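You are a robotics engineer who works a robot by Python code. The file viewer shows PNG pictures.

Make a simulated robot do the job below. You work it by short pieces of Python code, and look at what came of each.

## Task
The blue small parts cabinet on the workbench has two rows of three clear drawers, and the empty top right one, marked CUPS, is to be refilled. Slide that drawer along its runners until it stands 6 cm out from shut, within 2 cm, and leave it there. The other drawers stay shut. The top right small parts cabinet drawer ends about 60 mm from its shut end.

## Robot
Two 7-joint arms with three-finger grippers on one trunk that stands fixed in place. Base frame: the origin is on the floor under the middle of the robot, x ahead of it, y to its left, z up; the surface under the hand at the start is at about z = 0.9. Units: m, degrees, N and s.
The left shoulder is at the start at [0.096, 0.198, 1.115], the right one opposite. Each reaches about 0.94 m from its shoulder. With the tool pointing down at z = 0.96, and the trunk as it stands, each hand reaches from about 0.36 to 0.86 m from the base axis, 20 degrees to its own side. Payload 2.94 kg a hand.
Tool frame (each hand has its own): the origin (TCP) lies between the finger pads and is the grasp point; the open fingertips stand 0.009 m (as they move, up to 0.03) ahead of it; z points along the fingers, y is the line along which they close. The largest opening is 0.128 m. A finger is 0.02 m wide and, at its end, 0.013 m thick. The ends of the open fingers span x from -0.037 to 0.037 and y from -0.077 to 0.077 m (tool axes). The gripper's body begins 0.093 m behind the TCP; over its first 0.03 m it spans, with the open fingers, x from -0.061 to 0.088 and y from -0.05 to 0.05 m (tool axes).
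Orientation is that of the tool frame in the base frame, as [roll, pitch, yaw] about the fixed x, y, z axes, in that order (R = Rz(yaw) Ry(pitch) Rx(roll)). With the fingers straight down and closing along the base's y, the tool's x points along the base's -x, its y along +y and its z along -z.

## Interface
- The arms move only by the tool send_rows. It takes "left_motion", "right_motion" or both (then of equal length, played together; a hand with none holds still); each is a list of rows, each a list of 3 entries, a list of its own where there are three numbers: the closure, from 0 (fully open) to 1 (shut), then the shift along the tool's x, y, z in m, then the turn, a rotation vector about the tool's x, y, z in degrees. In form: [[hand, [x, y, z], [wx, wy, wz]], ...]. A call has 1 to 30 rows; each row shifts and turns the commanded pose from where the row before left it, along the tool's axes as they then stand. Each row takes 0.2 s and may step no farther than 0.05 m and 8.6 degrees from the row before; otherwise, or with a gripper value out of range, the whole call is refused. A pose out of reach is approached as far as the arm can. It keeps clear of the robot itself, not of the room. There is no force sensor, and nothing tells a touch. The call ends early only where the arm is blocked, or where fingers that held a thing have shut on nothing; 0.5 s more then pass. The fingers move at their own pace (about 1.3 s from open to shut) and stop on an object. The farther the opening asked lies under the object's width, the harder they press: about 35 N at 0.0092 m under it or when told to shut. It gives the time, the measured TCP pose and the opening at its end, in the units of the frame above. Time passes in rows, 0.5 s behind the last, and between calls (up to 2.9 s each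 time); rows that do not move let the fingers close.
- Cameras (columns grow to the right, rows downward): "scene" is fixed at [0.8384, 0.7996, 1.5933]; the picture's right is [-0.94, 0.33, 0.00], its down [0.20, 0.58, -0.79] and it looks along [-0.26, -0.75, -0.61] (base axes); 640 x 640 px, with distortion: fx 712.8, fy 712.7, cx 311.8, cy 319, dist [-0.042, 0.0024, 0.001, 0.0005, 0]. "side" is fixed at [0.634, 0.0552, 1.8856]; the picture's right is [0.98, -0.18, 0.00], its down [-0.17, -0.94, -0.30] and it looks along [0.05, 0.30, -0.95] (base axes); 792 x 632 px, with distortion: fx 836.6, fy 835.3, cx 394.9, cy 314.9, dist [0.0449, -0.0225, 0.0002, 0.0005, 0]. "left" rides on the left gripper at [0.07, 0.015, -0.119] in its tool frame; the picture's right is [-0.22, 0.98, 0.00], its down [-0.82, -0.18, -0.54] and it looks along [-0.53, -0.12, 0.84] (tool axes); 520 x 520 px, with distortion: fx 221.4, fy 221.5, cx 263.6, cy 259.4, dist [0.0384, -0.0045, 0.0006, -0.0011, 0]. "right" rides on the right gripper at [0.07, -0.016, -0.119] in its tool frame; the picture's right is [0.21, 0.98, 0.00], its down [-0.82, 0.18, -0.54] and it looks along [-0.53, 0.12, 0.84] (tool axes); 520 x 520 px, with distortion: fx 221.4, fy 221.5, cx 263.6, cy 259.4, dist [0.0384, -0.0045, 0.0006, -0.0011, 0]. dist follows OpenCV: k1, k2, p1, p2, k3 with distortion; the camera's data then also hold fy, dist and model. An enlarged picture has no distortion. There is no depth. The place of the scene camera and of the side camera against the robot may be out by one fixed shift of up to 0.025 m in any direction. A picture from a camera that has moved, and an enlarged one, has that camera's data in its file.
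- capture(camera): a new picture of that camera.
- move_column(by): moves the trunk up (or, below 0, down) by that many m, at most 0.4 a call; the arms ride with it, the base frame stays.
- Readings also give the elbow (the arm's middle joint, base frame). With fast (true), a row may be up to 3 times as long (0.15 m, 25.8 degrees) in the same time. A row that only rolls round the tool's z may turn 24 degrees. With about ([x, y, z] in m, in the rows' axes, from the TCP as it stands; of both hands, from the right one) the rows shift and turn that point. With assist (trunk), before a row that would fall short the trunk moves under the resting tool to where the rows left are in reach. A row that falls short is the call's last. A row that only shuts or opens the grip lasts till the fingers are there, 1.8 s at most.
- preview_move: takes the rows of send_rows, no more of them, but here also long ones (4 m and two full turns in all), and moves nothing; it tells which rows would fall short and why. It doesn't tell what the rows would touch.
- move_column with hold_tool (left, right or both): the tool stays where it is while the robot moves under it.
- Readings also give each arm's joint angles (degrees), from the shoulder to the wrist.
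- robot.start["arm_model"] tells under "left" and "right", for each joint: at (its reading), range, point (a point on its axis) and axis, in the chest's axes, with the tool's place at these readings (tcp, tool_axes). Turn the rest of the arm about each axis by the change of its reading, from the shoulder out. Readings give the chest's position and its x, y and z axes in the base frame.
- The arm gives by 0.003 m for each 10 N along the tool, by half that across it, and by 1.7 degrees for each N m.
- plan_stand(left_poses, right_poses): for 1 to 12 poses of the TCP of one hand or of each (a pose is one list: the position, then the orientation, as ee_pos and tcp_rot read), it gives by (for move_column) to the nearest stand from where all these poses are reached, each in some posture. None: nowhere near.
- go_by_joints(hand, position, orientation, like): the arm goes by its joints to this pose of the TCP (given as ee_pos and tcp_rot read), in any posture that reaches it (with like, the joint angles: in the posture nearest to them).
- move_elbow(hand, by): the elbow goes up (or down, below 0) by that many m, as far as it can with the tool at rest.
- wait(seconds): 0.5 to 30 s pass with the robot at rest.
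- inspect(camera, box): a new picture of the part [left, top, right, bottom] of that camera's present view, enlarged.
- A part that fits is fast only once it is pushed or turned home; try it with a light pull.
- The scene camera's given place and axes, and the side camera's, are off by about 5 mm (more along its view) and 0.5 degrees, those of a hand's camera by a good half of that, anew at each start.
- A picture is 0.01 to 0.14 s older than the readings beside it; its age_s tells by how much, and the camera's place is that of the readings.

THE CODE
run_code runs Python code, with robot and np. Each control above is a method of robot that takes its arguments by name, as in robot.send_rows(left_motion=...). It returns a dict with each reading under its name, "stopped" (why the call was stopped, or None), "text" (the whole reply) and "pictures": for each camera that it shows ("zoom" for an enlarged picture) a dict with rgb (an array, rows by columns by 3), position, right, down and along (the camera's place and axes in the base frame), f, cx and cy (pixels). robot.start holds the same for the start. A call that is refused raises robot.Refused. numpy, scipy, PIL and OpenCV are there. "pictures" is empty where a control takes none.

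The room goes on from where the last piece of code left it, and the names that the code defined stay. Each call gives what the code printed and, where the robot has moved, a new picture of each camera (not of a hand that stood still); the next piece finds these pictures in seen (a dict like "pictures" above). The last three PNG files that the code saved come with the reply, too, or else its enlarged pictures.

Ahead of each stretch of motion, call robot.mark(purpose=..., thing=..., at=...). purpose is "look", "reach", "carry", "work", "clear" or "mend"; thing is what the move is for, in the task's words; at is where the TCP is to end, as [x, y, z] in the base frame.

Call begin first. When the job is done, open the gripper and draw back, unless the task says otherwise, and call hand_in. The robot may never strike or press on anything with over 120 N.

Request:
begin()

```text
The code runs in /workdir/runs/start0.
t: 0.0
left_ee_pos: [0.4787, 0.4331, 1.2055]
left_tcp_rot: [180.0, 0.1, -179.8]
left_grip_width: 0.1281
left_joint angles: [33.7, 123.1, 22.0, 85.6, 120.7, -110.8, 17.0]
left_elbow: [0.1758, 0.4943, 1.3073]
right_ee_pos: [0.6065, -0.0331, 1.1915]
right_tcp_rot: [179.9, 0.1, -180.0]
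right_grip_width: 0.1276
right_joint angles: [139.1, 50.8, -63.8, 76.0, -73.9, 115.2, -117.9]
right_elbow: [0.4389, -0.2835, 1.279]
trunk travel left (down, up): [-0.335, 0.212]
chest position: [0.068, 0.0004, 1.1293]
chest axes: [[0.8403, -0.0002, -0.5421], [0.0002, 1.0, 0.0], [0.5421, -0.0001, 0.8403]]
at 0 s; pictures: scene, right, left, side
```

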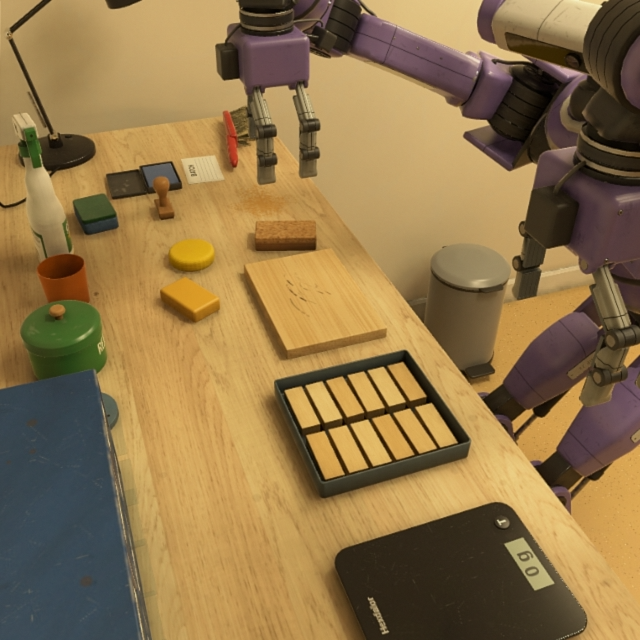

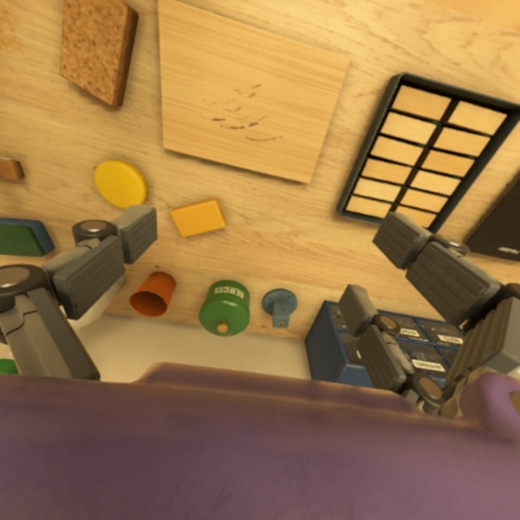

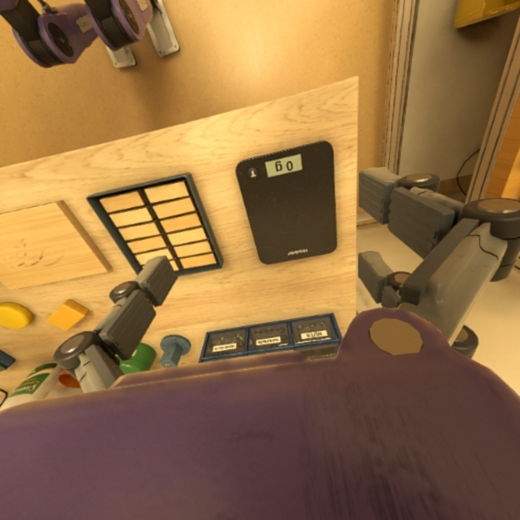

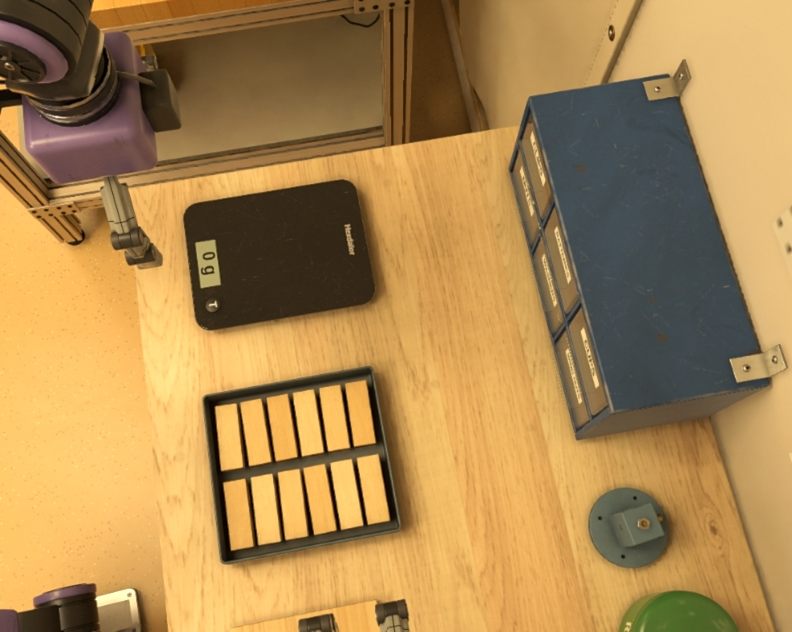

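```python
import json
from PIL import Image
print(robot.start.keys())
print(robot.start['arm_model'])
for k,p in robot.start['pictures'].items():
    print(k,{a:b for a,b in p.items() if a!='rgb'})
z1=robot.inspect(camera='side',box=[480,250,680,450])
z2=robot.inspect(camera='left',box=[190,260,350,420])
z3=robot.inspect(camera='right',box=[300,260,480,440])
for i,z in enumerate([z1,z2,z3]):
    p=z['pictures']['zoom']; print({a:b for a,b in p.items() if a!='rgb'},p['rgb'].shape)
    Image.fromarray(p['rgb']).save(f'z{i}.png')
```

```text
dict_keys(['stopped', 'text', 't', 'left_ee_pos', 'left_tcp_rot', 'left_grip_width', 'left_joint angles', 'left_elbow', 'right_ee_pos', 'right_tcp_rot', 'right_grip_width', 'right_joint angles', 'right_elbow', 'trunk travel left (down, up)', 'chest position', 'chest axes', 'pictures', 'arm_model'])
{'left': {'at': [33.68, 123.06, 21.96, 85.6, 120.72, -110.78, 16.97], 'range': [[-66.0, 170.0], [-23.0, 147.0], [-147.0, 147.0], [2.0, 144.0], [-164.0, 164.0], [-115.0, 115.0], [-172.0, 172.0]], 'point': [[0.02, 0.1256, 0.0], [0.032, 0.1975, 0.0035], [0.0154, 0.2905, 0.0582], [-0.0053, 0.4969, 0.2094], [0.0487, 0.4951, 0.3075], [0.1764, 0.433, 0.4865], [0.2062, 0.433, 0.4403]], 'axis': [[0.0, -0.9553, -0.2955], [0.8322, -0.1639, 0.5298], [0.1517, -0.8517, -0.5017], [0.8059, 0.4004, -0.4361], [-0.5589, 0.2718, -0.7834], [-0.2439, -0.9568, -0.158], [-0.5427, -0.0003, 0.8399]], 'slides': [False, False, False, False, False, False, False], 'tcp': [0.3055, 0.4331, 0.2866], 'tool_axes': [[-0.8399, -0.0013, -0.5427], [-0.0013, 1.0, -0.0004], [0.5427, 0.0003, -0.8399]]}, 'right': {'at': [139.07, 50.83, -63.84, 75.96, -73.93, 115.16, -117.91], 'range': [[-66.0, 170.0], [-23.0, 147.0], [-147.0, 147.0], [2.0, 144.0], [-164.0, 164.0], [-115.0, 115.0], [-172.0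, 172.0]], 'point': [[0.02, -0.1256, 0.0], [0.0341, -0.1874, 0.0362], [0.0937, -0.2249, 0.1197], [0.2324, -0.2839, 0.3274], [0.2625, -0.2153, 0.4106], [0.2911, -0.0326, 0.5448], [0.3209, -0.0325, 0.4986]], 'axis': [[0.0, -0.9553, 0.2955], [0.7555, -0.1936, -0.6259], [0.5454, -0.3434, 0.7646], [-0.8381, -0.2315, 0.4939], [0.1252, 0.7997, 0.5872], [-0.7421, 0.4683, -0.4796], [0.5428, 0.0001, -0.8399]], 'slides': [False, False, False, False, False, False, False], 'tcp': [0.4203, -0.0325, 0.3449], 'tool_axes': [[-0.8399, 0.0003, -0.5428], [0.0002, 1.0, 0.0002], [0.5428, 0.0001, -0.8399]]}}
scene {'position': array([0.8384, 0.7996, 1.5933]), 'right': array([-0.9425,  0.3341,  0.    ]), 'down': array([ 0.2042,  0.5761, -0.7915]), 'along': array([-0.2645, -0.746 , -0.6112]), 'f': 712.8, 'cx': 311.8, 'cy': 319.0, 'fy': 712.7, 'dist': array([-0.042 ,  0.0024,  0.001 ,  0.0005,  0.    ]), 'model': 'radial', 'age_s': 0.061}
right {'position': array([ 0.5369, -0.0493,  1.3118]), 'right': array([-0.2134,  0.9769,  0.    ]), 'down': array([0.8213, 0.1795, 0.5415]), 'along': array([ 0.529 ,  0.1156, -0.8407]), 'f': 221.4, 'cx': 263.6, 'cy': 259.4, 'fy': 221.5, 'dist': array([ 0.0384, -0.0045,  0.0006, -0.0011,  0.    ]), 'model': 'radial', 'age_s': 0.023}
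left {'position': array([0.409 , 0.449 , 1.3242]), 'right': array([0.2136, 0.9769, 0.0011]), 'down': array([ 0.8213, -0.1802,  0.5413]), 'along': array([ 0.529 , -0.1148, -0.8408]), 'f': 221.4, 'cx': 263.6, 'cy': 259.4, 'fy': 221.5, 'dist': array([ 0.0384, -0.0045,  0.0006, -0.0011,  0.    ]), 'model': 'radial', 'age_s': 0.053}
side {'position': array([0.634 , 0.0552, 1.8856]), 'right': array([ 0.9842, -0.1769,  0.    ]), 'down': array([-0.1687, -0.9386, -0.3008]), 'along': array([ 0.0532,  0.2961, -0.9537]), 'f': 836.6, 'cx': 394.9, 'cy': 314.9, 'fy': 835.3, 'dist': array([ 0.0449, -0.0225,  0.0002,  0.0005,  0.    ]), 'model': 'radial', 'age_s': 0.1}
{'position': array([0.634 , 0.0552, 1.8856]), 'right': array([ 0.9842, -0.1769,  0.    ]), 'down': array([-0.1687, -0.9386, -0.3008]), 'along': array([ 0.0532,  0.2961, -0.9537]), 'f': 2645.0, 'cx': -186.6, 'cy': 205.2, 'age_s': 0.1} (632, 792, 3)
{'position': array([0.409 , 0.449 , 1.3242]), 'right': array([0.2136, 0.9769, 0.0011]), 'down': array([ 0.8213, -0.1802,  0.5413]), 'along': array([ 0.529 , -0.1148, -0.8408]), 'f': 722.6, 'cx': 239.0, 'cy': 2.1, 'age_s': 0.053} (520, 520, 3)
{'position': array([ 0.5369, -0.0493,  1.3118]), 'right': array([-0.2134,  0.9769,  0.    ]), 'down': array([0.8213, 0.1795, 0.5415]), 'along': array([ 0.529 ,  0.1156, -0.8407]), 'f': 655.0, 'cx': -104.4, 'cy': -1.5, 'age_s': 0.023} (520, 520, 3)
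at 0 s; pictures: z0.png, z1.png, z2.png
```

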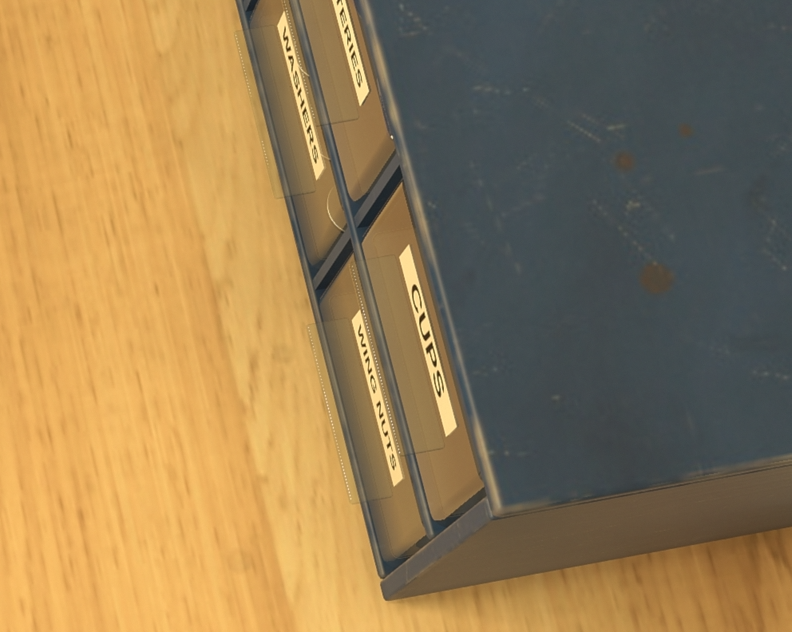

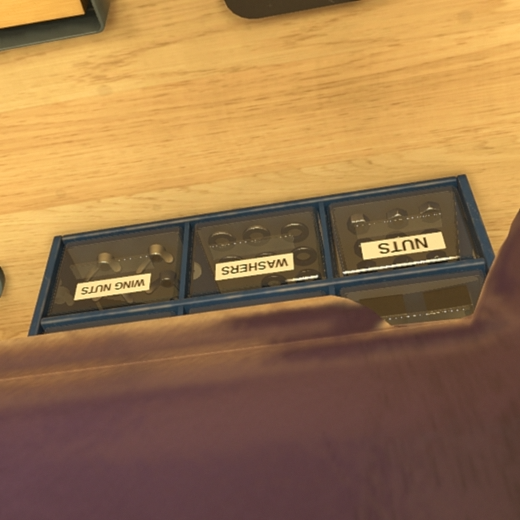

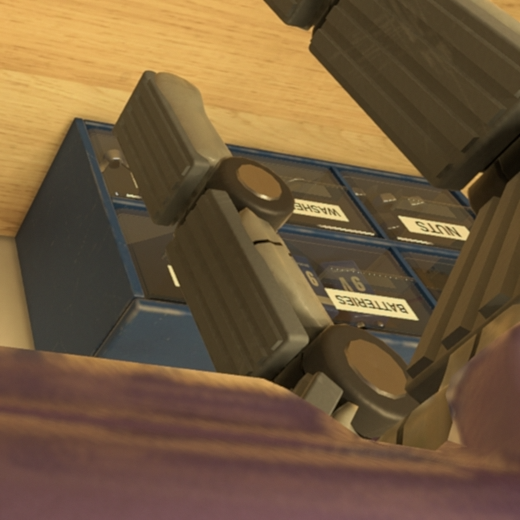

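```python
def zoom(cam,box,name=None):
    z=robot.inspect(camera=cam,box=box); p=z['pictures']['zoom']
    if name: Image.fromarray(p['rgb']).save(name)
    return p
zs=zoom('side',[530,305,660,415],'z0.png')
zc=zoom('scene',[60,360,180,480],'z1.png')
zd=zoom('scene',[40,420,260,640],'z2.png')
for p in (zs,zc,zd): print({a:b for a,b in p.items() if a!='rgb'})
```

```text
{'position': array([0.634 , 0.0552, 1.8856]), 'right': array([ 0.9842, -0.1769,  0.    ]), 'down': array([-0.1687, -0.9386, -0.3008]), 'along': array([ 0.0532,  0.2961, -0.9537]), 'f': 4811.0, 'cx': -750.6, 'cy': 56.9, 'age_s': 0.1}
{'position': array([0.8384, 0.7996, 1.5933]), 'right': array([-0.9425,  0.3341,  0.    ]), 'down': array([ 0.2042,  0.5761, -0.7915]), 'along': array([-0.2645, -0.746 , -0.6112]), 'f': 3749.0, 'cx': 1334.4, 'cy': -214.3, 'age_s': 0.061}
{'position': array([0.8384, 0.7996, 1.5933]), 'right': array([-0.9425,  0.3341,  0.    ]), 'down': array([ 0.2042,  0.5761, -0.7915]), 'along': array([-0.2645, -0.746 , -0.6112]), 'f': 2032.8, 'cx': 787.3, 'cy': -288.3, 'age_s': 0.061}
at 0 s; pictures: z0.png, z1.png, z2.png
```

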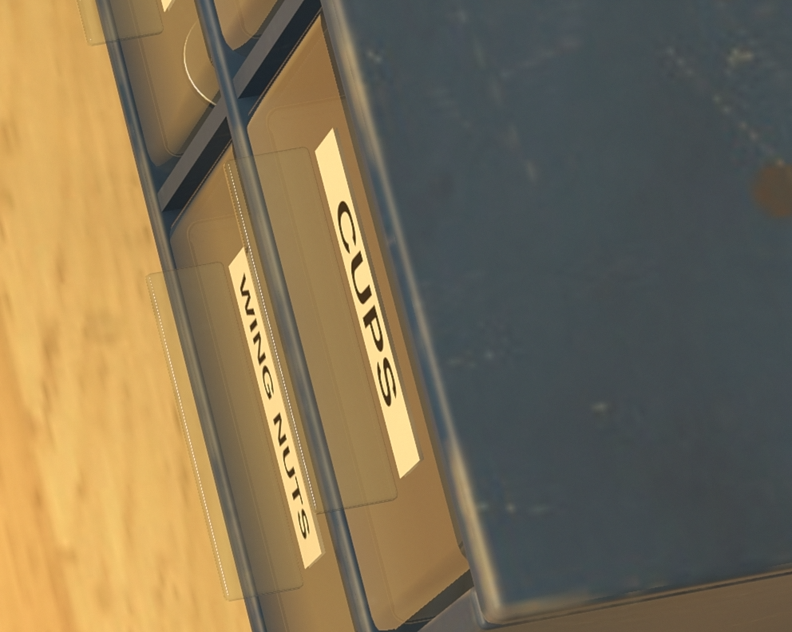

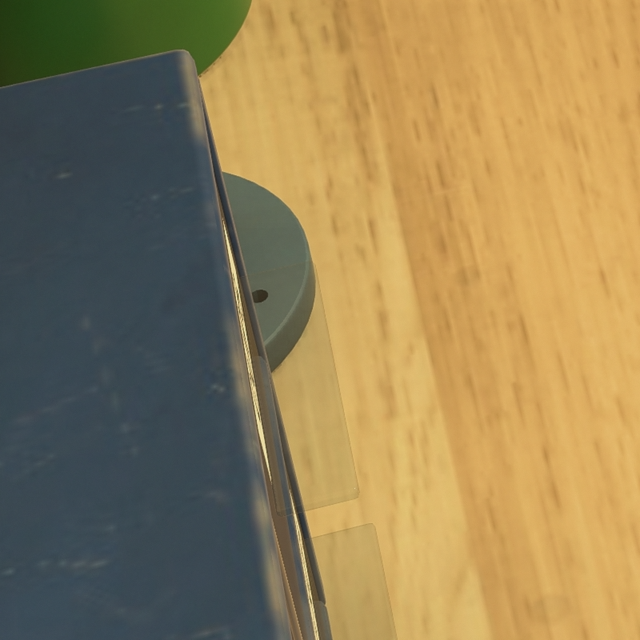

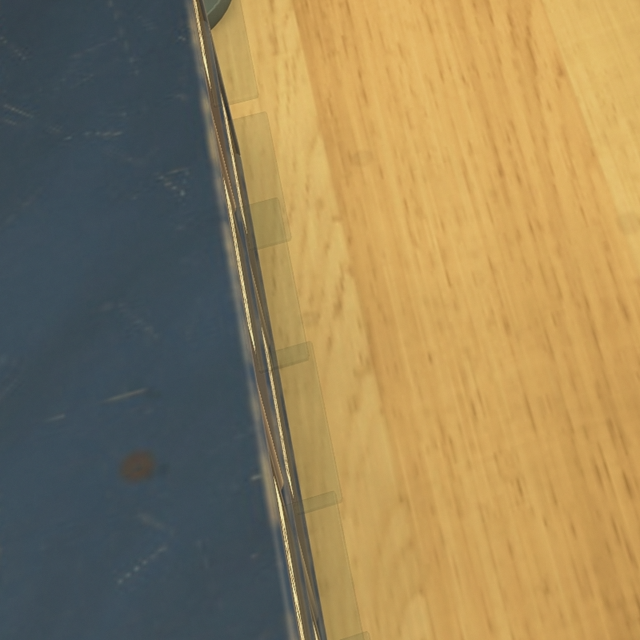

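```python
import cv2
from scipy.spatial.transform import Rotation as Rot
np.set_printoptions(precision=4,suppress=True)
def ray(p,u,v):
    if 'dist' in p:
        K=np.array([[p['f'],0,p['cx']],[0,p['fy'],p['cy']],[0,0,1]])
        x,y=cv2.undistortPoints(np.array([[[u,v]]],float),K,np.array(p['dist']))[0,0]
    else:
        x,y=(u-p['cx'])/p['f'],(v-p['cy'])/p['f']
    d=np.array(p['along'])+x*np.array(p['right'])+y*np.array(p['down'])
    return np.array(p['position']),d/np.linalg.norm(d)
def proj(p,X):
    X=np.atleast_2d(X)-p['position']
    c=np.stack([X@p['right'],X@p['down'],X@p['along']],1)
    K=np.array([[p['f'],0,p['cx']],[0,p.get('fy',p['f']),p['cy']],[0,0,1]])
    return cv2.projectPoints(c,np.zeros(3),np.zeros(3),K,np.array(p.get('dist',np.zeros(5)),float))[0][:,0]
def tri(rays):
    A=np.zeros((3,3));b=np.zeros(3)
    for o,d in rays:
        M=np.eye(3)-np.outer(d,d);A+=M;b+=M@o
    X=np.linalg.solve(A,b)
    return X,[float(np.linalg.norm(np.cross(X-o,d)).round(4)) for o,d in rays]
def onplane(r,ax,val):
    o,d=r; return o+d*(val-o[ax])/d[ax]
S1=z1['pictures']['zoom'];L1=z2['pictures']['zoom'];R1=z3['pictures']['zoom']
P0=robot.start['pictures']
print('bottom right front',tri([ray(S1,385,598),ray(L1,54,236),ray(R1,77,118)]), tri([ray(L1,54,236),ray(R1,77,118)]))
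print('top right front',tri([ray(S1,495,516),ray(zc,190,50),ray(R1,134,298)]),tri([ray(S1,495,516),ray(zc,190,50)]))
print('bottom left front',tri([ray(P0['side'],510,170),ray(L1,466,175)]))
print('tab outer right',tri([ray(zs,318,514),ray(zc,314,262)]))
print('tab outer left',tri([ray(zs,224,160),ray(zc,359,497)]))
print('lower tab outer right',tri([ray(zs,227,601),ray(zc,374,523)]))
print('lower tab outer left',tri([ray(zs,146,275),ray(zd,290,239)]))
for z in (0.89,0.9,0.91):
    print(z,onplane(ray(S1,385,598),2,z),onplane(ray(L1,54,236),2,z),onplane(ray(R1,77,118),2,z),onplane(ray(P0['side'],510,170),2,z),onplane(ray(L1,466,175),2,z))
```

```text
bottom right front (array([0.8741, 0.1777, 0.9046]), [0.0069, 0.0046, 0.0029]) (array([0.8777, 0.1812, 0.9031]), [0.0004, 0.0004])
top right front (array([0.8682, 0.1712, 1.0745]), [0.0015, 0.0006, 0.001]) (array([0.8686, 0.1704, 1.0739]), [0.0009, 0.0009])
bottom left front (array([0.8722, 0.5323, 0.9054]), [0.0047, 0.0047])
tab outer right (array([0.8539, 0.2005, 1.0355]), [0.0014, 0.0014])
tab outer left (array([0.8536, 0.2682, 1.0346]), [0.001, 0.001])
lower tab outer right (array([0.8537, 0.2006, 0.9542]), [0.0011, 0.0011])
lower tab outer left (array([0.854 , 0.2679, 0.9535]), [0.0007, 0.0007])
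0.89 [0.8742 0.1734 0.89  ] [0.8916 0.173  0.89  ] [0.8892 0.1889 0.89  ] [0.8742 0.5348 0.89  ] [0.8931 0.54   0.89  ]
0.9 [0.8718 0.1722 0.9   ] [0.8805 0.1794 0.9   ] [0.8809 0.1832 0.9   ] [0.8717 0.5299 0.9   ] [0.8819 0.5379 0.9   ]
0.91 [0.8693 0.171  0.91  ] [0.8694 0.1857 0.91  ] [0.8725 0.1776 0.91  ] [0.8693 0.5251 0.91  ] [0.8708 0.5358 0.91  ]
at 0 s; pictures: none, as the robot has not moved
```

```python
from scipy.spatial.transform import Slerp
def RR(rpy): return Rot.from_euler('xyz',rpy,degrees=True)
def rows_from(p0,R0,poses):
    rows=[];p=np.array(p0,float);R=R0
    for g,pp,Rn in poses:
        rows.append([float(g),R.inv().apply(np.array(pp)-p).tolist(),(R.inv()*Rn).as_rotvec(degrees=True).tolist()])
        p=np.array(pp,float);R=Rn
    return rows
def ease(n): 
    t=np.arange(1,n+1)/n; return t*t*(3-2*t)
def line(p0,R0,p1,R1,g0,g1,n):
    sl=Slerp([0,1],Rot.concatenate([R0,R1]))
    return [(g0+(g1-g0)*s,np.array(p0)+(np.array(p1)-np.array(p0))*s,sl(min(s,1))) for s in ease(n)]
st=robot.start
p0=np.array(st['left_ee_pos']);R0=RR(st['left_tcp_rot'])
RA=Rot.from_matrix(np.array([[0,1,0],[0,0,1],[1,0,0]]).T)
RB=Rot.from_matrix(np.array([[0,-1,0],[0,0,-1],[1,0,0]]).T)
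pre=np.array([0.78,0.245,1.025])
for R in (RA,RB):
    print(R.as_euler('xyz',degrees=True))
    poses=line(p0,R0,pre,R,0,0.7,23)
    for extra in ([],[(0.7,pre+[0.035,0,0],R),(0.7,pre+[0.07,0,0],R)],[(0.7,pre+[0.07,0,0],R),(0.7,pre+[-0.06,0,0],R)]):
        r=robot.preview_move(left_motion=rows_from(p0,R0,poses+extra))
        print(r['text'])
    print(robot.plan_stand(left_poses=[list(pre+[d,0,0])+list(R.as_euler('xyz',degrees=True)) for d in (-0.06,0,0.07)])['text'])
zoom('scene',[470,130,640,420],'z0.png');zoom('side',[0,20,220,290],'z1.png');zoom('scene',[200,20,360,200],'z2.png');
```

```text
[90.  0. 90.]
every row is in reach
every row is in reach
every row is in reach
by: 0.0
[-90.   0. -90.]
every row is in reach
every row is in reach
every row is in reach
by: 0.0
at 0 s; pictures: scene, side, z0.png, z1.png, z2.png
```

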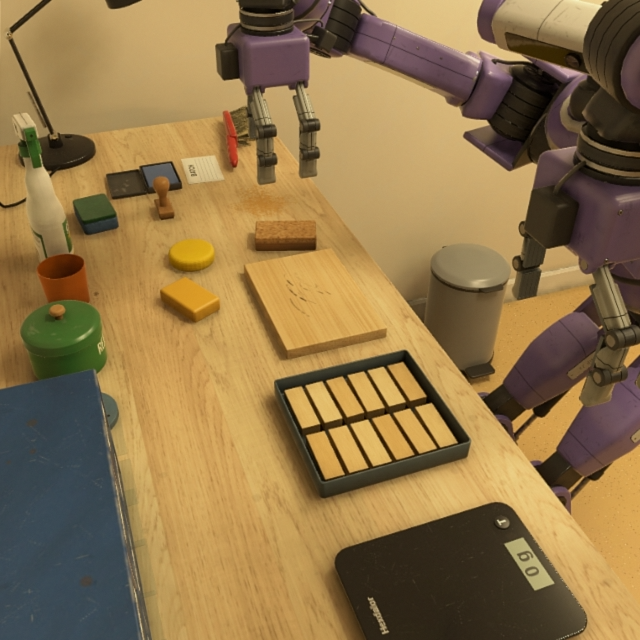

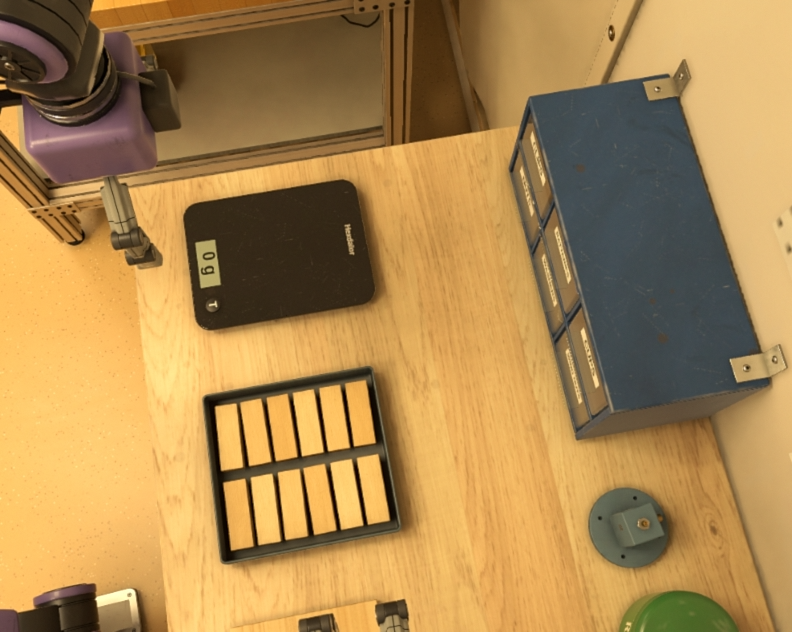

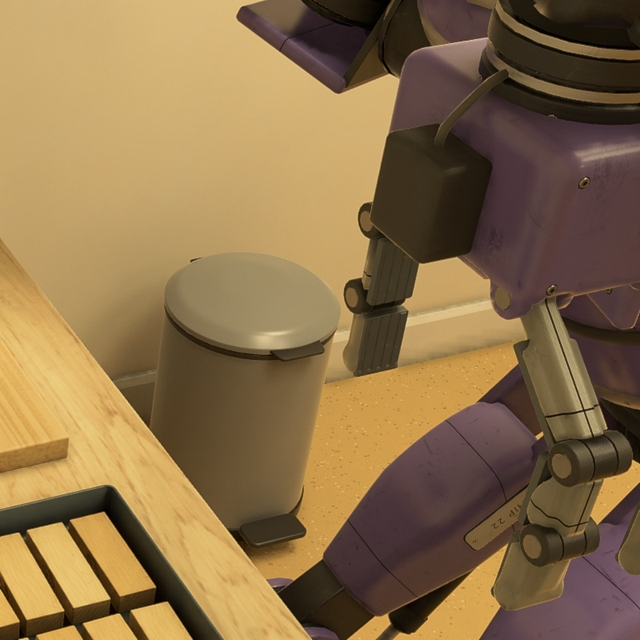

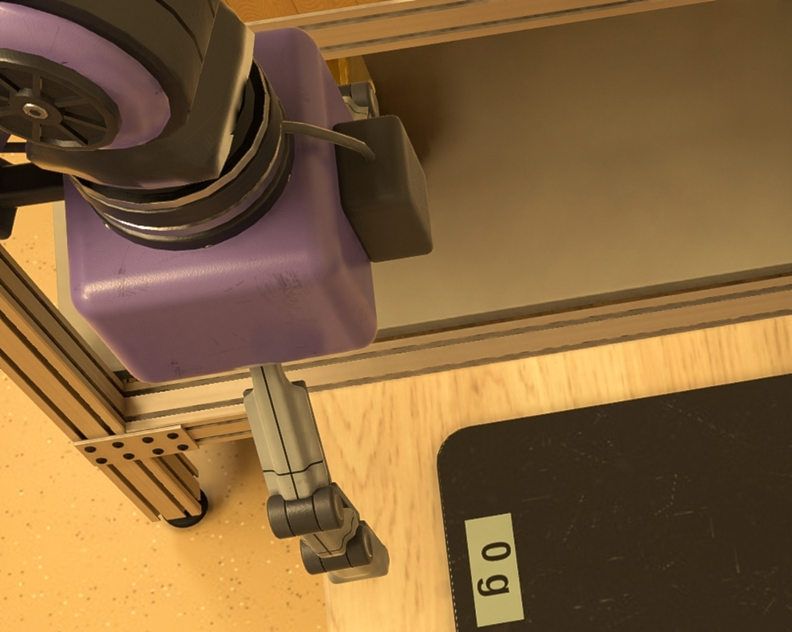

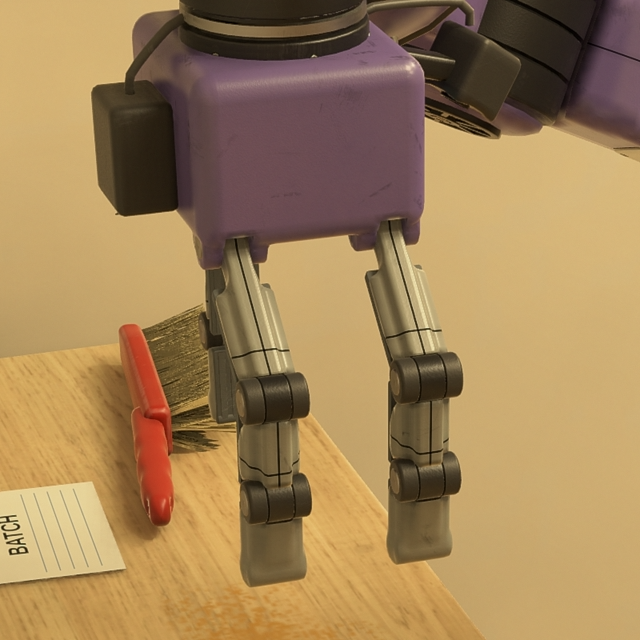

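```python
am=st['arm_model']['left']
Cp=np.array(st['chest position']);Ca=np.array(st['chest axes']).T
def fk(q):
    T=np.eye(4);pts=[]
    for i in range(7):
        a=np.array(am['axis'][i]);a/=np.linalg.norm(a);p=np.array(am['point'][i])
        pts.append(Cp+Ca@(T[:3,:3]@p+T[:3,3]))
        R=Rot.from_rotvec(a*np.radians(q[i]-am['at'][i])).as_matrix()
        M=np.eye(4);M[:3,:3]=R;M[:3,3]=p-R@p;T=T@M
    pos=Cp+Ca@(T[:3,:3]@np.array(am['tcp'])+T[:3,3])
    return pos,Rot.from_matrix(Ca@T[:3,:3]@np.array(am['tool_axes']).T),np.array(pts)
lo,hi=np.array(am['range']).T
def ik(q,p,R):
    q=np.array(q,float)
    for it in range(40):
        pp,Rr,_=fk(q);e=np.r_[p-pp,0.3*(R*Rr.inv()).as_rotvec()]
        if np.linalg.norm(e)<1e-5:break
        J=np.zeros((6,7))
        for i in range(7):
            d=q.copy();d[i]+=0.01;p2,R2,_=fk(d);J[:,i]=np.r_[p2-pp,0.3*(R2*Rr.inv()).as_rotvec()]/0.01
        q=np.clip(q+J.T@np.linalg.solve(J@J.T+1e-8*np.eye(6),e),lo,hi)
    return q
print(fk(am['at'])[0],fk(am['at'])[2])
for R in (RA,RB):
    q=am['at']
    for i,(g,p,Rn) in enumerate(line(p0,R0,pre,R,0,0.7,23)+[(0,pre+[0.07,0,0],R)]):
        q=ik(q,p,Rn)
        if i%3==2: print(i,q.round(0),fk(q)[2][3],fk(q)[2][5],p)
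    print()
```

```text
[0.4802 0.4334 1.2045] [[0.0848 0.126  1.1185]
 [0.0968 0.1979 1.1149]
 [0.1125 0.2909 1.1699]
 [0.1772 0.4973 1.3081]
 [0.2757 0.4955 1.3613]
 [0.48   0.4333 1.4425]
 [0.48   0.4333 1.3875]]
2 [  34.  123.   22.   89.  118. -107.   16.] [0.1773 0.4968 1.3088] [0.4786 0.4113 1.4343] [0.4927 0.4243 1.1971]
5 [ 31. 124.  23.  99. 110. -96.  15.] [0.1802 0.4926 1.3138] [0.4768 0.3587 1.4032] [0.5295 0.4014 1.1751]
8 [ 26. 127.  24. 110.  95. -79.  16.] [0.1892 0.4819 1.3247] [0.472  0.2987 1.3436] [0.581  0.3692 1.1442]
11 [ 16. 133.  22. 119.  70. -62.  26.] [0.2148 0.4559 1.3435] [0.4713 0.2538 1.2583] [0.6392 0.3329 1.1094]
14 [ -1. 140.  24. 120.  34. -56.  45.] [0.2677 0.4214 1.3432] [0.4843 0.2347 1.164 ] [0.696  0.2974 1.0753]
17 [-18. 146.  28. 114.   5. -59.  56.] [0.3217 0.3946 1.314 ] [0.5106 0.2357 1.0838] [0.7435 0.2678 1.0469]
20 [-31. 147.  36. 106. -11. -61.  56.] [0.3487 0.3954 1.2709] [0.5358 0.243  1.035 ] [0.7736 0.249  1.0289]
23 [-50. 147.  58.  87. -16. -50.  48.] [0.367  0.4031 1.208 ] [0.6112 0.2561 1.0274] [0.85  0.245 1.025]

2 [  34.  121.   22.   87.  121. -107.   22.] [0.1772 0.5037 1.2978] [0.4786 0.4373 1.4343] [0.4927 0.4243 1.1971]
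5 [ 36. 115.  23.  91. 120. -97.  33.] [0.1792 0.5211 1.2641] [0.4768 0.4438 1.4032] [0.5295 0.4014 1.1751]
8 [ 37. 104.  24.  99. 111. -81.  50.] [0.1854 0.5425 1.1981] [0.4719 0.4394 1.3437] [0.581  0.3692 1.1442]
11 [ 34.  95.  21. 110.  94. -58.  72.] [0.1864 0.5509 1.143 ] [0.4712 0.4116 1.2585] [0.6392 0.3329 1.1094]
14 [ 44.  90.   0. 117.  57. -39. 112.] [0.2087 0.546  1.1071] [0.4843 0.3598 1.1643] [0.696  0.2974 1.0753]
17 [ 52.  65.  -5. 117.  21. -46. 129.] [0.2591 0.4896 0.9633] [0.5106 0.2997 1.084 ] [0.7435 0.2678 1.0469]
20 [ 54.  48.  -6. 112.  -0. -46. 134.] [0.2809 0.4199 0.8876] [0.5358 0.2551 1.0352] [0.7736 0.249  1.0289]
23 [ 64.  43.  -9.  96.  -4. -39. 135.] [0.331  0.3781 0.894 ] [0.612  0.245  1.0251] [0.85  0.245 1.025]
at 0 s; pictures: none, as the robot has not moved
```

```python
pre=np.array([0.795,0.245,1.025])
rows=rows_from(p0,R0,line(p0,R0,pre,RA,0,0.78,23))
print(robot.preview_move(left_motion=rows+[[0.78,[0,0,0.06],[0,0,0]],[0.78,[0,0,-0.14],[0,0,0]]])['text'])
robot.mark(purpose='reach',thing='top right drawer (CUPS) of the small parts cabinet',at=pre.tolist())
r=robot.send_rows(left_motion=rows)
print(r['text'])
```

```text
every row is in reach
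t: 4.9
left_ee_pos: [0.794, 0.2448, 1.0224]
left_tcp_rot: [90.1, 0.2, 89.8]
left_grip_width: 0.0282
left_joint angles: [-43.2, 144.1, 50.2, 100.5, -15.8, -57.2, 49.4]
left_elbow: [0.3522, 0.4142, 1.2342]
right_ee_pos: [0.6065, -0.0332, 1.1916]
right_tcp_rot: [179.9, 0.2, -180.0]
right_grip_width: 0.1276
right_joint angles: [139.2, 50.8, -63.8, 75.9, -73.9, 115.2, -117.9]
right_elbow: [0.4389, -0.2835, 1.279]
left joints allow a turn about the tool's z of: [220.0, -140.0]
trunk travel left (down, up): [-0.335, 0.212]
chest position: [0.0674, 0.0005, 1.1291]
chest axes: [[0.84, 0.0, -0.5426], [0.0, 1.0, 0.0], [0.5426, 0.0, 0.84]]
at 5 s; pictures: scene, left, side
```

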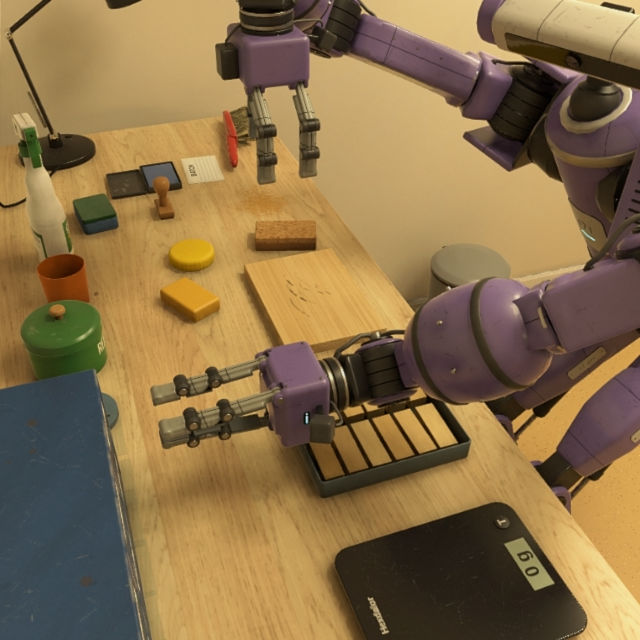

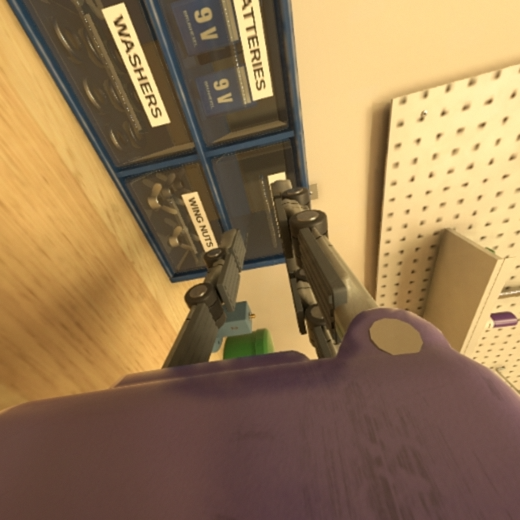

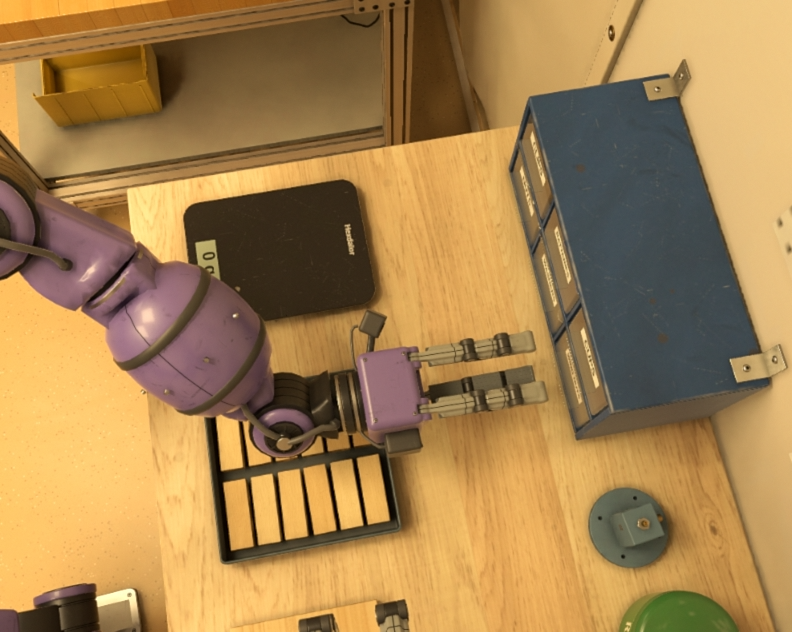

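```python
a=zoom('side',[490,310,630,425],'z0.png')
b=zoom('scene',[85,360,205,480],'z1.png')
rz=robot.inspect(camera='left',box=[170,130,330,290]);c=rz['pictures']['zoom'];Image.fromarray(c['rgb']).save('z2.png')
print(rz['text']);print(c['position'],seen['left']['position'])
```

```text
3.27 times; it has an f, cx and cy of its own
[0.6764 0.3167 1.0391] [0.6764 0.3167 1.0391]
at 5 s; pictures: z0.png, z1.png, z2.png
```

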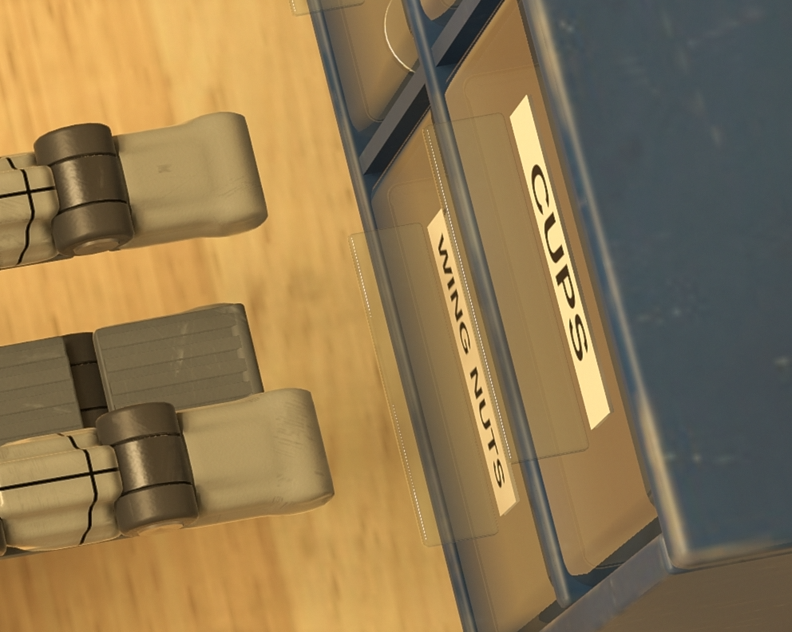

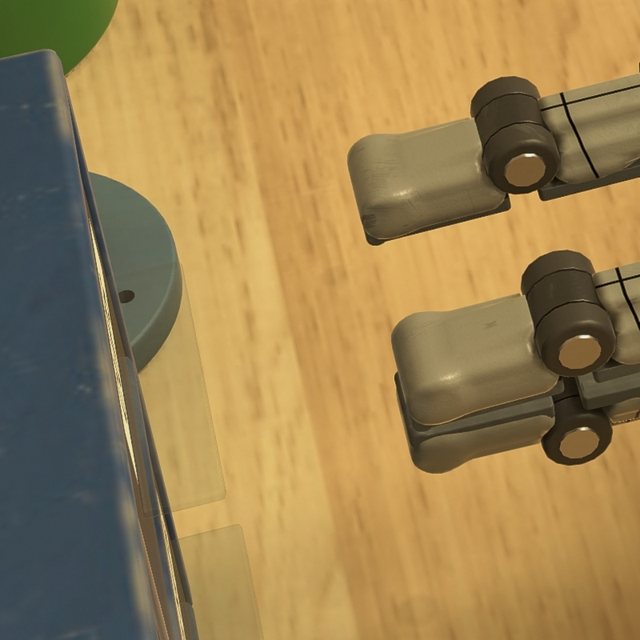

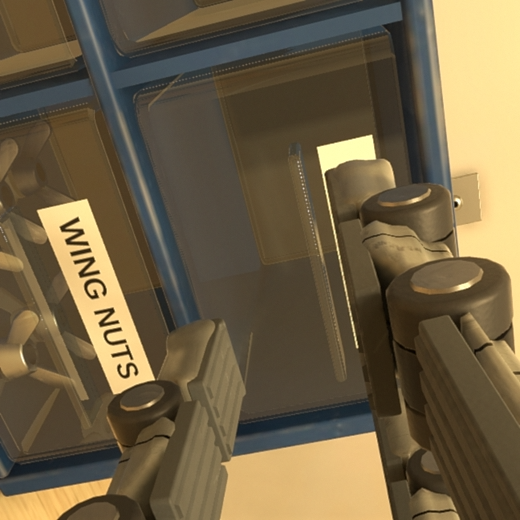

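```python
print('label LL side-frame',onplane(ray(a,510,117),0,0.8692),'UL',onplane(ray(a,527,94),0,0.8692))
for x in (0.874,0.878,0.882):
    print(x,'label',onplane(ray(c,317,146),0,x),onplane(ray(c,372,135),0,x),'tab',onplane(ray(c,296,157),0,x-.015),onplane(ray(c,340,381),0,x-.015),onplane(ray(c,294,144),0,x))
print('wing label',tri([ray(c,37,210),ray(L1,151,273)]),tri([ray(c,87,199),ray(L1,149,290)]))
print('wing label side frame',onplane(ray(a,428,227),0,0.8692),onplane(ray(a,442,208),0,0.8692))
print('corner',tri([ray(seen['left'],171,282),ray(L1,54,236),ray(R1,77,118)]))
print('top corner',tri([ray(zc,190,50),ray(S1,495,516)]))
# fingers in fixed-camera frame
print('hinge centre left finger',tri([ray(a,84,188),ray(b,567,313)]))
print('hinge centre right finger',tri([ray(a,147,468),ray(b,514,135)]))
print('tip left finger',tri([ray(a,256,170),ray(b,398,372)]))
print('tip right finger',tri([ray(a,322,446),ray(b,354,190)]))
print('thumb pad far corner',tri([ray(a,243,305),ray(b,412,441)]))
print('tab',tri([ray(a,512,463),ray(b,180,262)]),tri([ray(a,422,126),ray(b,226,498)]), 'root',onplane(ray(a,588,450),2,1.035),onplane(ray(a,512,463),2,1.035))
print('hinge disc from hand cam',onplane(ray(c,404,194),1,0.2448+0.038))
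print('thumb tip from hand cam',onplane(ray(c,222,319),1,0.2448+0.01),onplane(ray(c,245,385),1,0.2448-0.01))
print('finger tip from hand cam',onplane(ray(c,326,170),1,0.2448+0.037))
print(robot.capture(camera='left')['text'])
```

```text
label LL side-frame [0.8692 0.2646 1.0432] UL [0.8692 0.2646 1.0583]
0.874 label [0.874  0.2737 1.0331] [0.874  0.2734 1.0476] tab [0.859  0.2755 1.028 ] [0.859  0.2115 1.0268] [0.874  0.2755 1.0273]
0.878 label [0.878  0.2728 1.0329] [0.878  0.2725 1.0477] tab [0.863  0.2746 1.0278] [0.863  0.2092 1.0265] [0.878  0.2746 1.0271]
0.882 label [0.882  0.272  1.0328] [0.882  0.2716 1.0479] tab [0.867  0.2737 1.0275] [0.867  0.2069 1.0263] [0.882  0.2738 1.0268]
wing label (array([0.8852, 0.2716, 0.9497]), [0.0005, 0.0005]) (array([0.8861, 0.2713, 0.9647]), [0.0005, 0.0005])
wing label side frame [0.8692 0.2645 0.9625] [0.8692 0.2645 0.9773]
corner (array([0.8781, 0.1814, 0.9017]), [0.0015, 0.0008, 0.0012])
top corner (array([0.8686, 0.1704, 1.0739]), [0.0009, 0.0009])
hinge centre left finger (array([0.7828, 0.2623, 1.0558]), [0.0011, 0.0011])
hinge centre right finger (array([0.7826, 0.2081, 1.0561]), [0.0011, 0.0011])
tip left finger (array([0.8167, 0.2614, 1.05  ]), [0.0009, 0.0009])
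tip right finger (array([0.8165, 0.2074, 1.0505]), [0.001, 0.001])
thumb pad far corner (array([0.816 , 0.2444, 1.0125]), [0.0012, 0.0012])
tab (array([0.8539, 0.2006, 1.0357]), [0.0013, 0.0013]) (array([0.8536, 0.2681, 1.0344]), [0.0009, 0.0009]) root [0.8701 0.2004 1.035 ] [0.8554 0.2005 1.035 ]
hinge disc from hand cam [0.7877 0.2828 1.0472]
thumb tip from hand cam [0.8196 0.2548 1.0074] [0.8249 0.2348 1.0069]
finger tip from hand cam [0.8158 0.2818 1.0356]
taken
at 5 s; pictures: none, as the robot has not moved
```

```python
def straight(g,d,n,w=(0,0,0)):
    s=np.diff(np.r_[0,ease(n)])
    return [[g,(np.array(d)*k).tolist(),(np.array(w)*k).tolist()] for k in s]
robot.mark(purpose='reach',thing='pull tab of the top right drawer (CUPS)',at=[0.843,0.2445,1.027])
r=robot.send_rows(left_motion=straight(0.78,[-0.0005,0.004,0.0485],6))
print(r['text'])
a=zoom('side',[510,310,650,425],'z0.png')
b=zoom('scene',[75,360,195,480],'z1.png')
c=zoom('left',[190,150,350,310],'z2.png')
```

```text
t: 6.6
left_ee_pos: [0.8429, 0.2455, 1.0264]
left_tcp_rot: [90.3, 0.1, 89.9]
left_grip_width: 0.0282
left_joint angles: [-51.7, 146.7, 61.5, 88.8, -16.1, -49.6, 45.8]
left_elbow: [0.3635, 0.4053, 1.2047]
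right_ee_pos: [0.6067, -0.0332, 1.1913]
right_tcp_rot: [179.9, 0.1, -180.0]
right_grip_width: 0.1276
right_joint angles: [139.1, 50.9, -63.8, 76.0, -73.9, 115.2, -117.9]
right_elbow: [0.4389, -0.2835, 1.279]
left joints allow a turn about the tool's z of: [210.0, -140.0]
trunk travel left (down, up): [-0.335, 0.212]
chest position: [0.0674, 0.0006, 1.1296]
chest axes: [[0.8402, 0.0, -0.5423], [0.0, 1.0, -0.0001], [0.5423, 0.0, 0.8402]]
at 7 s; pictures: scene, left, side, z0.png, z1.png, z2.png
```

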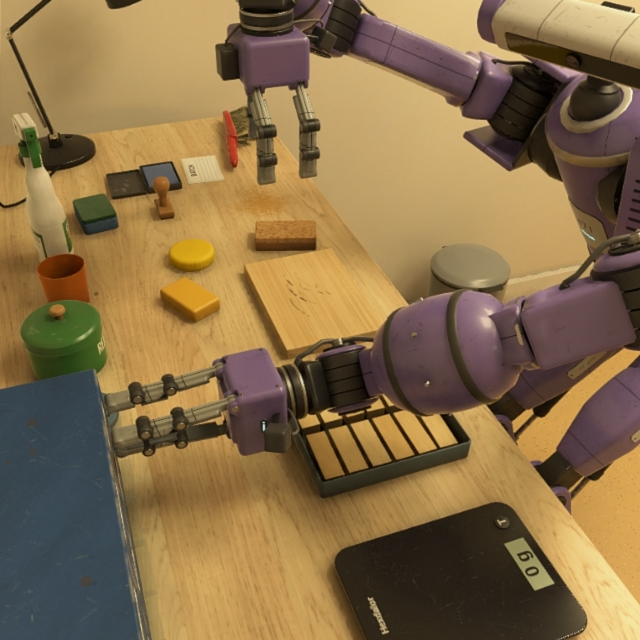

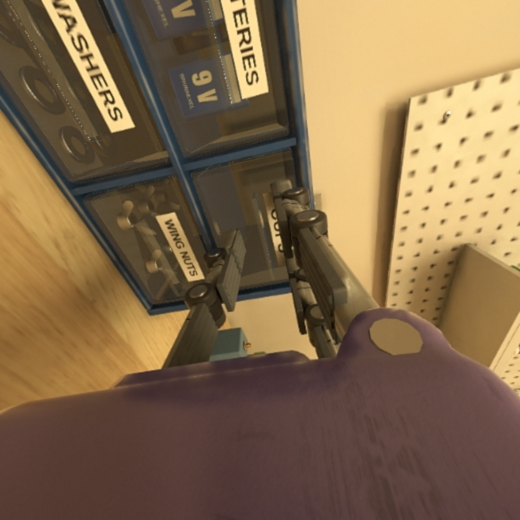

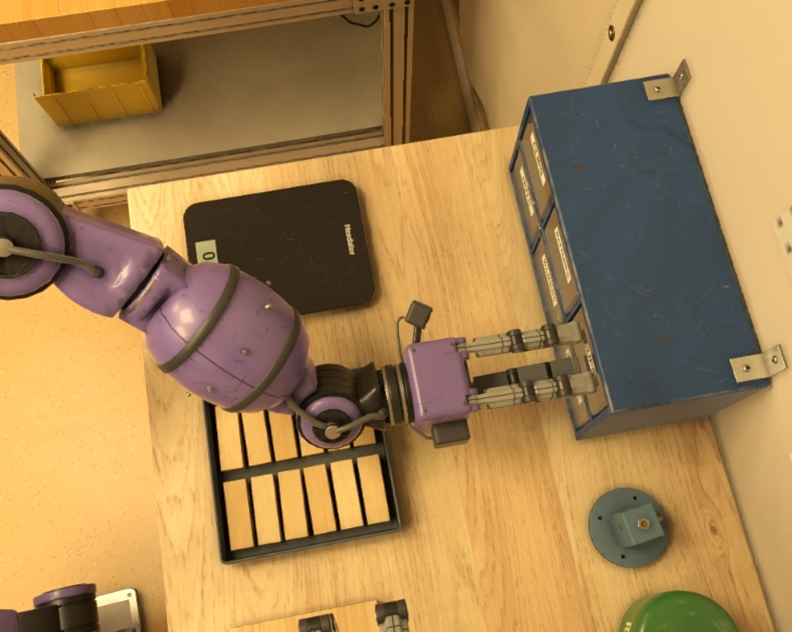

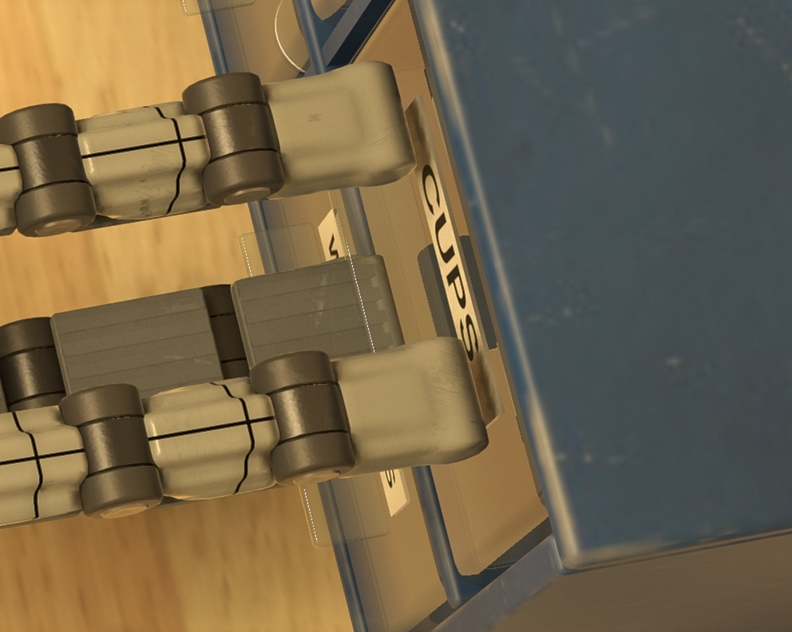

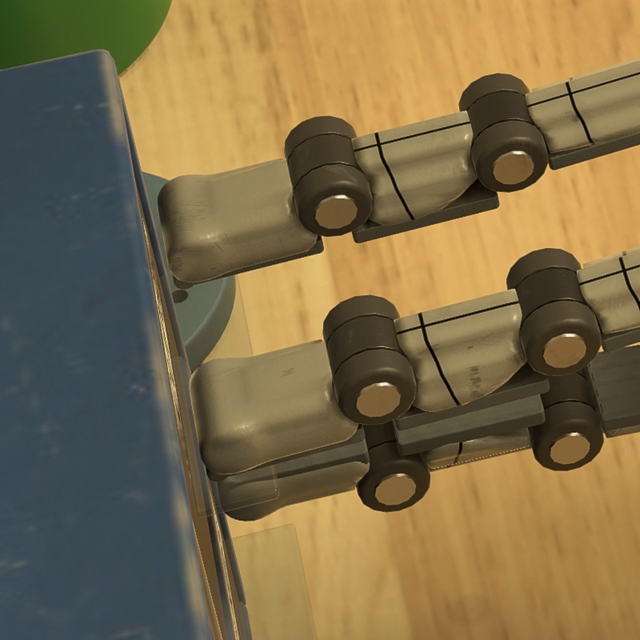

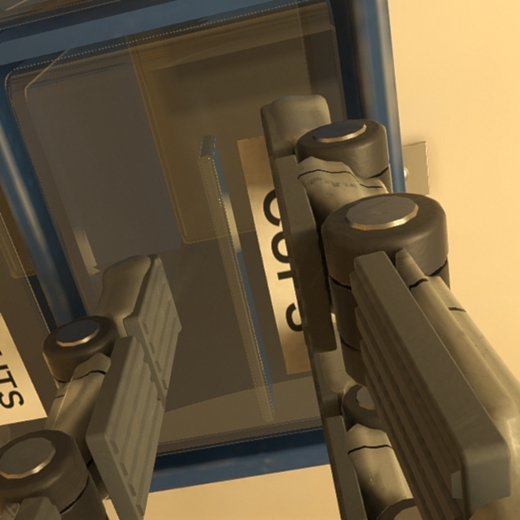

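```python
print(onplane(ray(c,207,155),0,0.862),onplane(ray(c,268,420),0,0.862))
robot.mark(purpose='reach',thing='pull tab of the top right drawer (CUPS)',at=[0.843,0.2455,1.0265])
r=robot.send_rows(left_motion=[[1.0,[0,0,0],[0,0,0]]])
print(r['text'])
a=zoom('side',[510,310,650,425],'z0.png')
b=zoom('scene',[75,360,195,480],'z1.png')
c=zoom('left',[190,150,350,310],'z2.png')
```

```text
[0.862  0.2761 1.028 ] [0.862  0.2105 1.0274]
t: 7.3
left_ee_pos: [0.8435, 0.2436, 1.0296]
left_tcp_rot: [90.0, 0.0, 89.9]
left_grip_width: 0.0027
left_joint angles: [-51.6, 146.7, 61.4, 88.7, -16.3, -49.7, 45.7]
left_elbow: [0.3635, 0.4053, 1.2047]
right_ee_pos: [0.6062, -0.0333, 1.1918]
right_tcp_rot: [179.9, 0.2, -180.0]
right_grip_width: 0.1276
right_joint angles: [139.1, 50.8, -63.8, 76.0, -73.9, 115.2, -117.9]
right_elbow: [0.4389, -0.2835, 1.279]
left joints allow a turn about the tool's z of: [210.0, -140.0]
trunk travel left (down, up): [-0.335, 0.212]
chest position: [0.0672, -0.0005, 1.1306]
chest axes: [[0.8404, 0.0001, -0.5419], [0.0, 1.0, 0.0001], [0.5419, -0.0001, 0.8404]]
at 7 s; pictures: scene, left, side, z0.png, z1.png, z2.png
```

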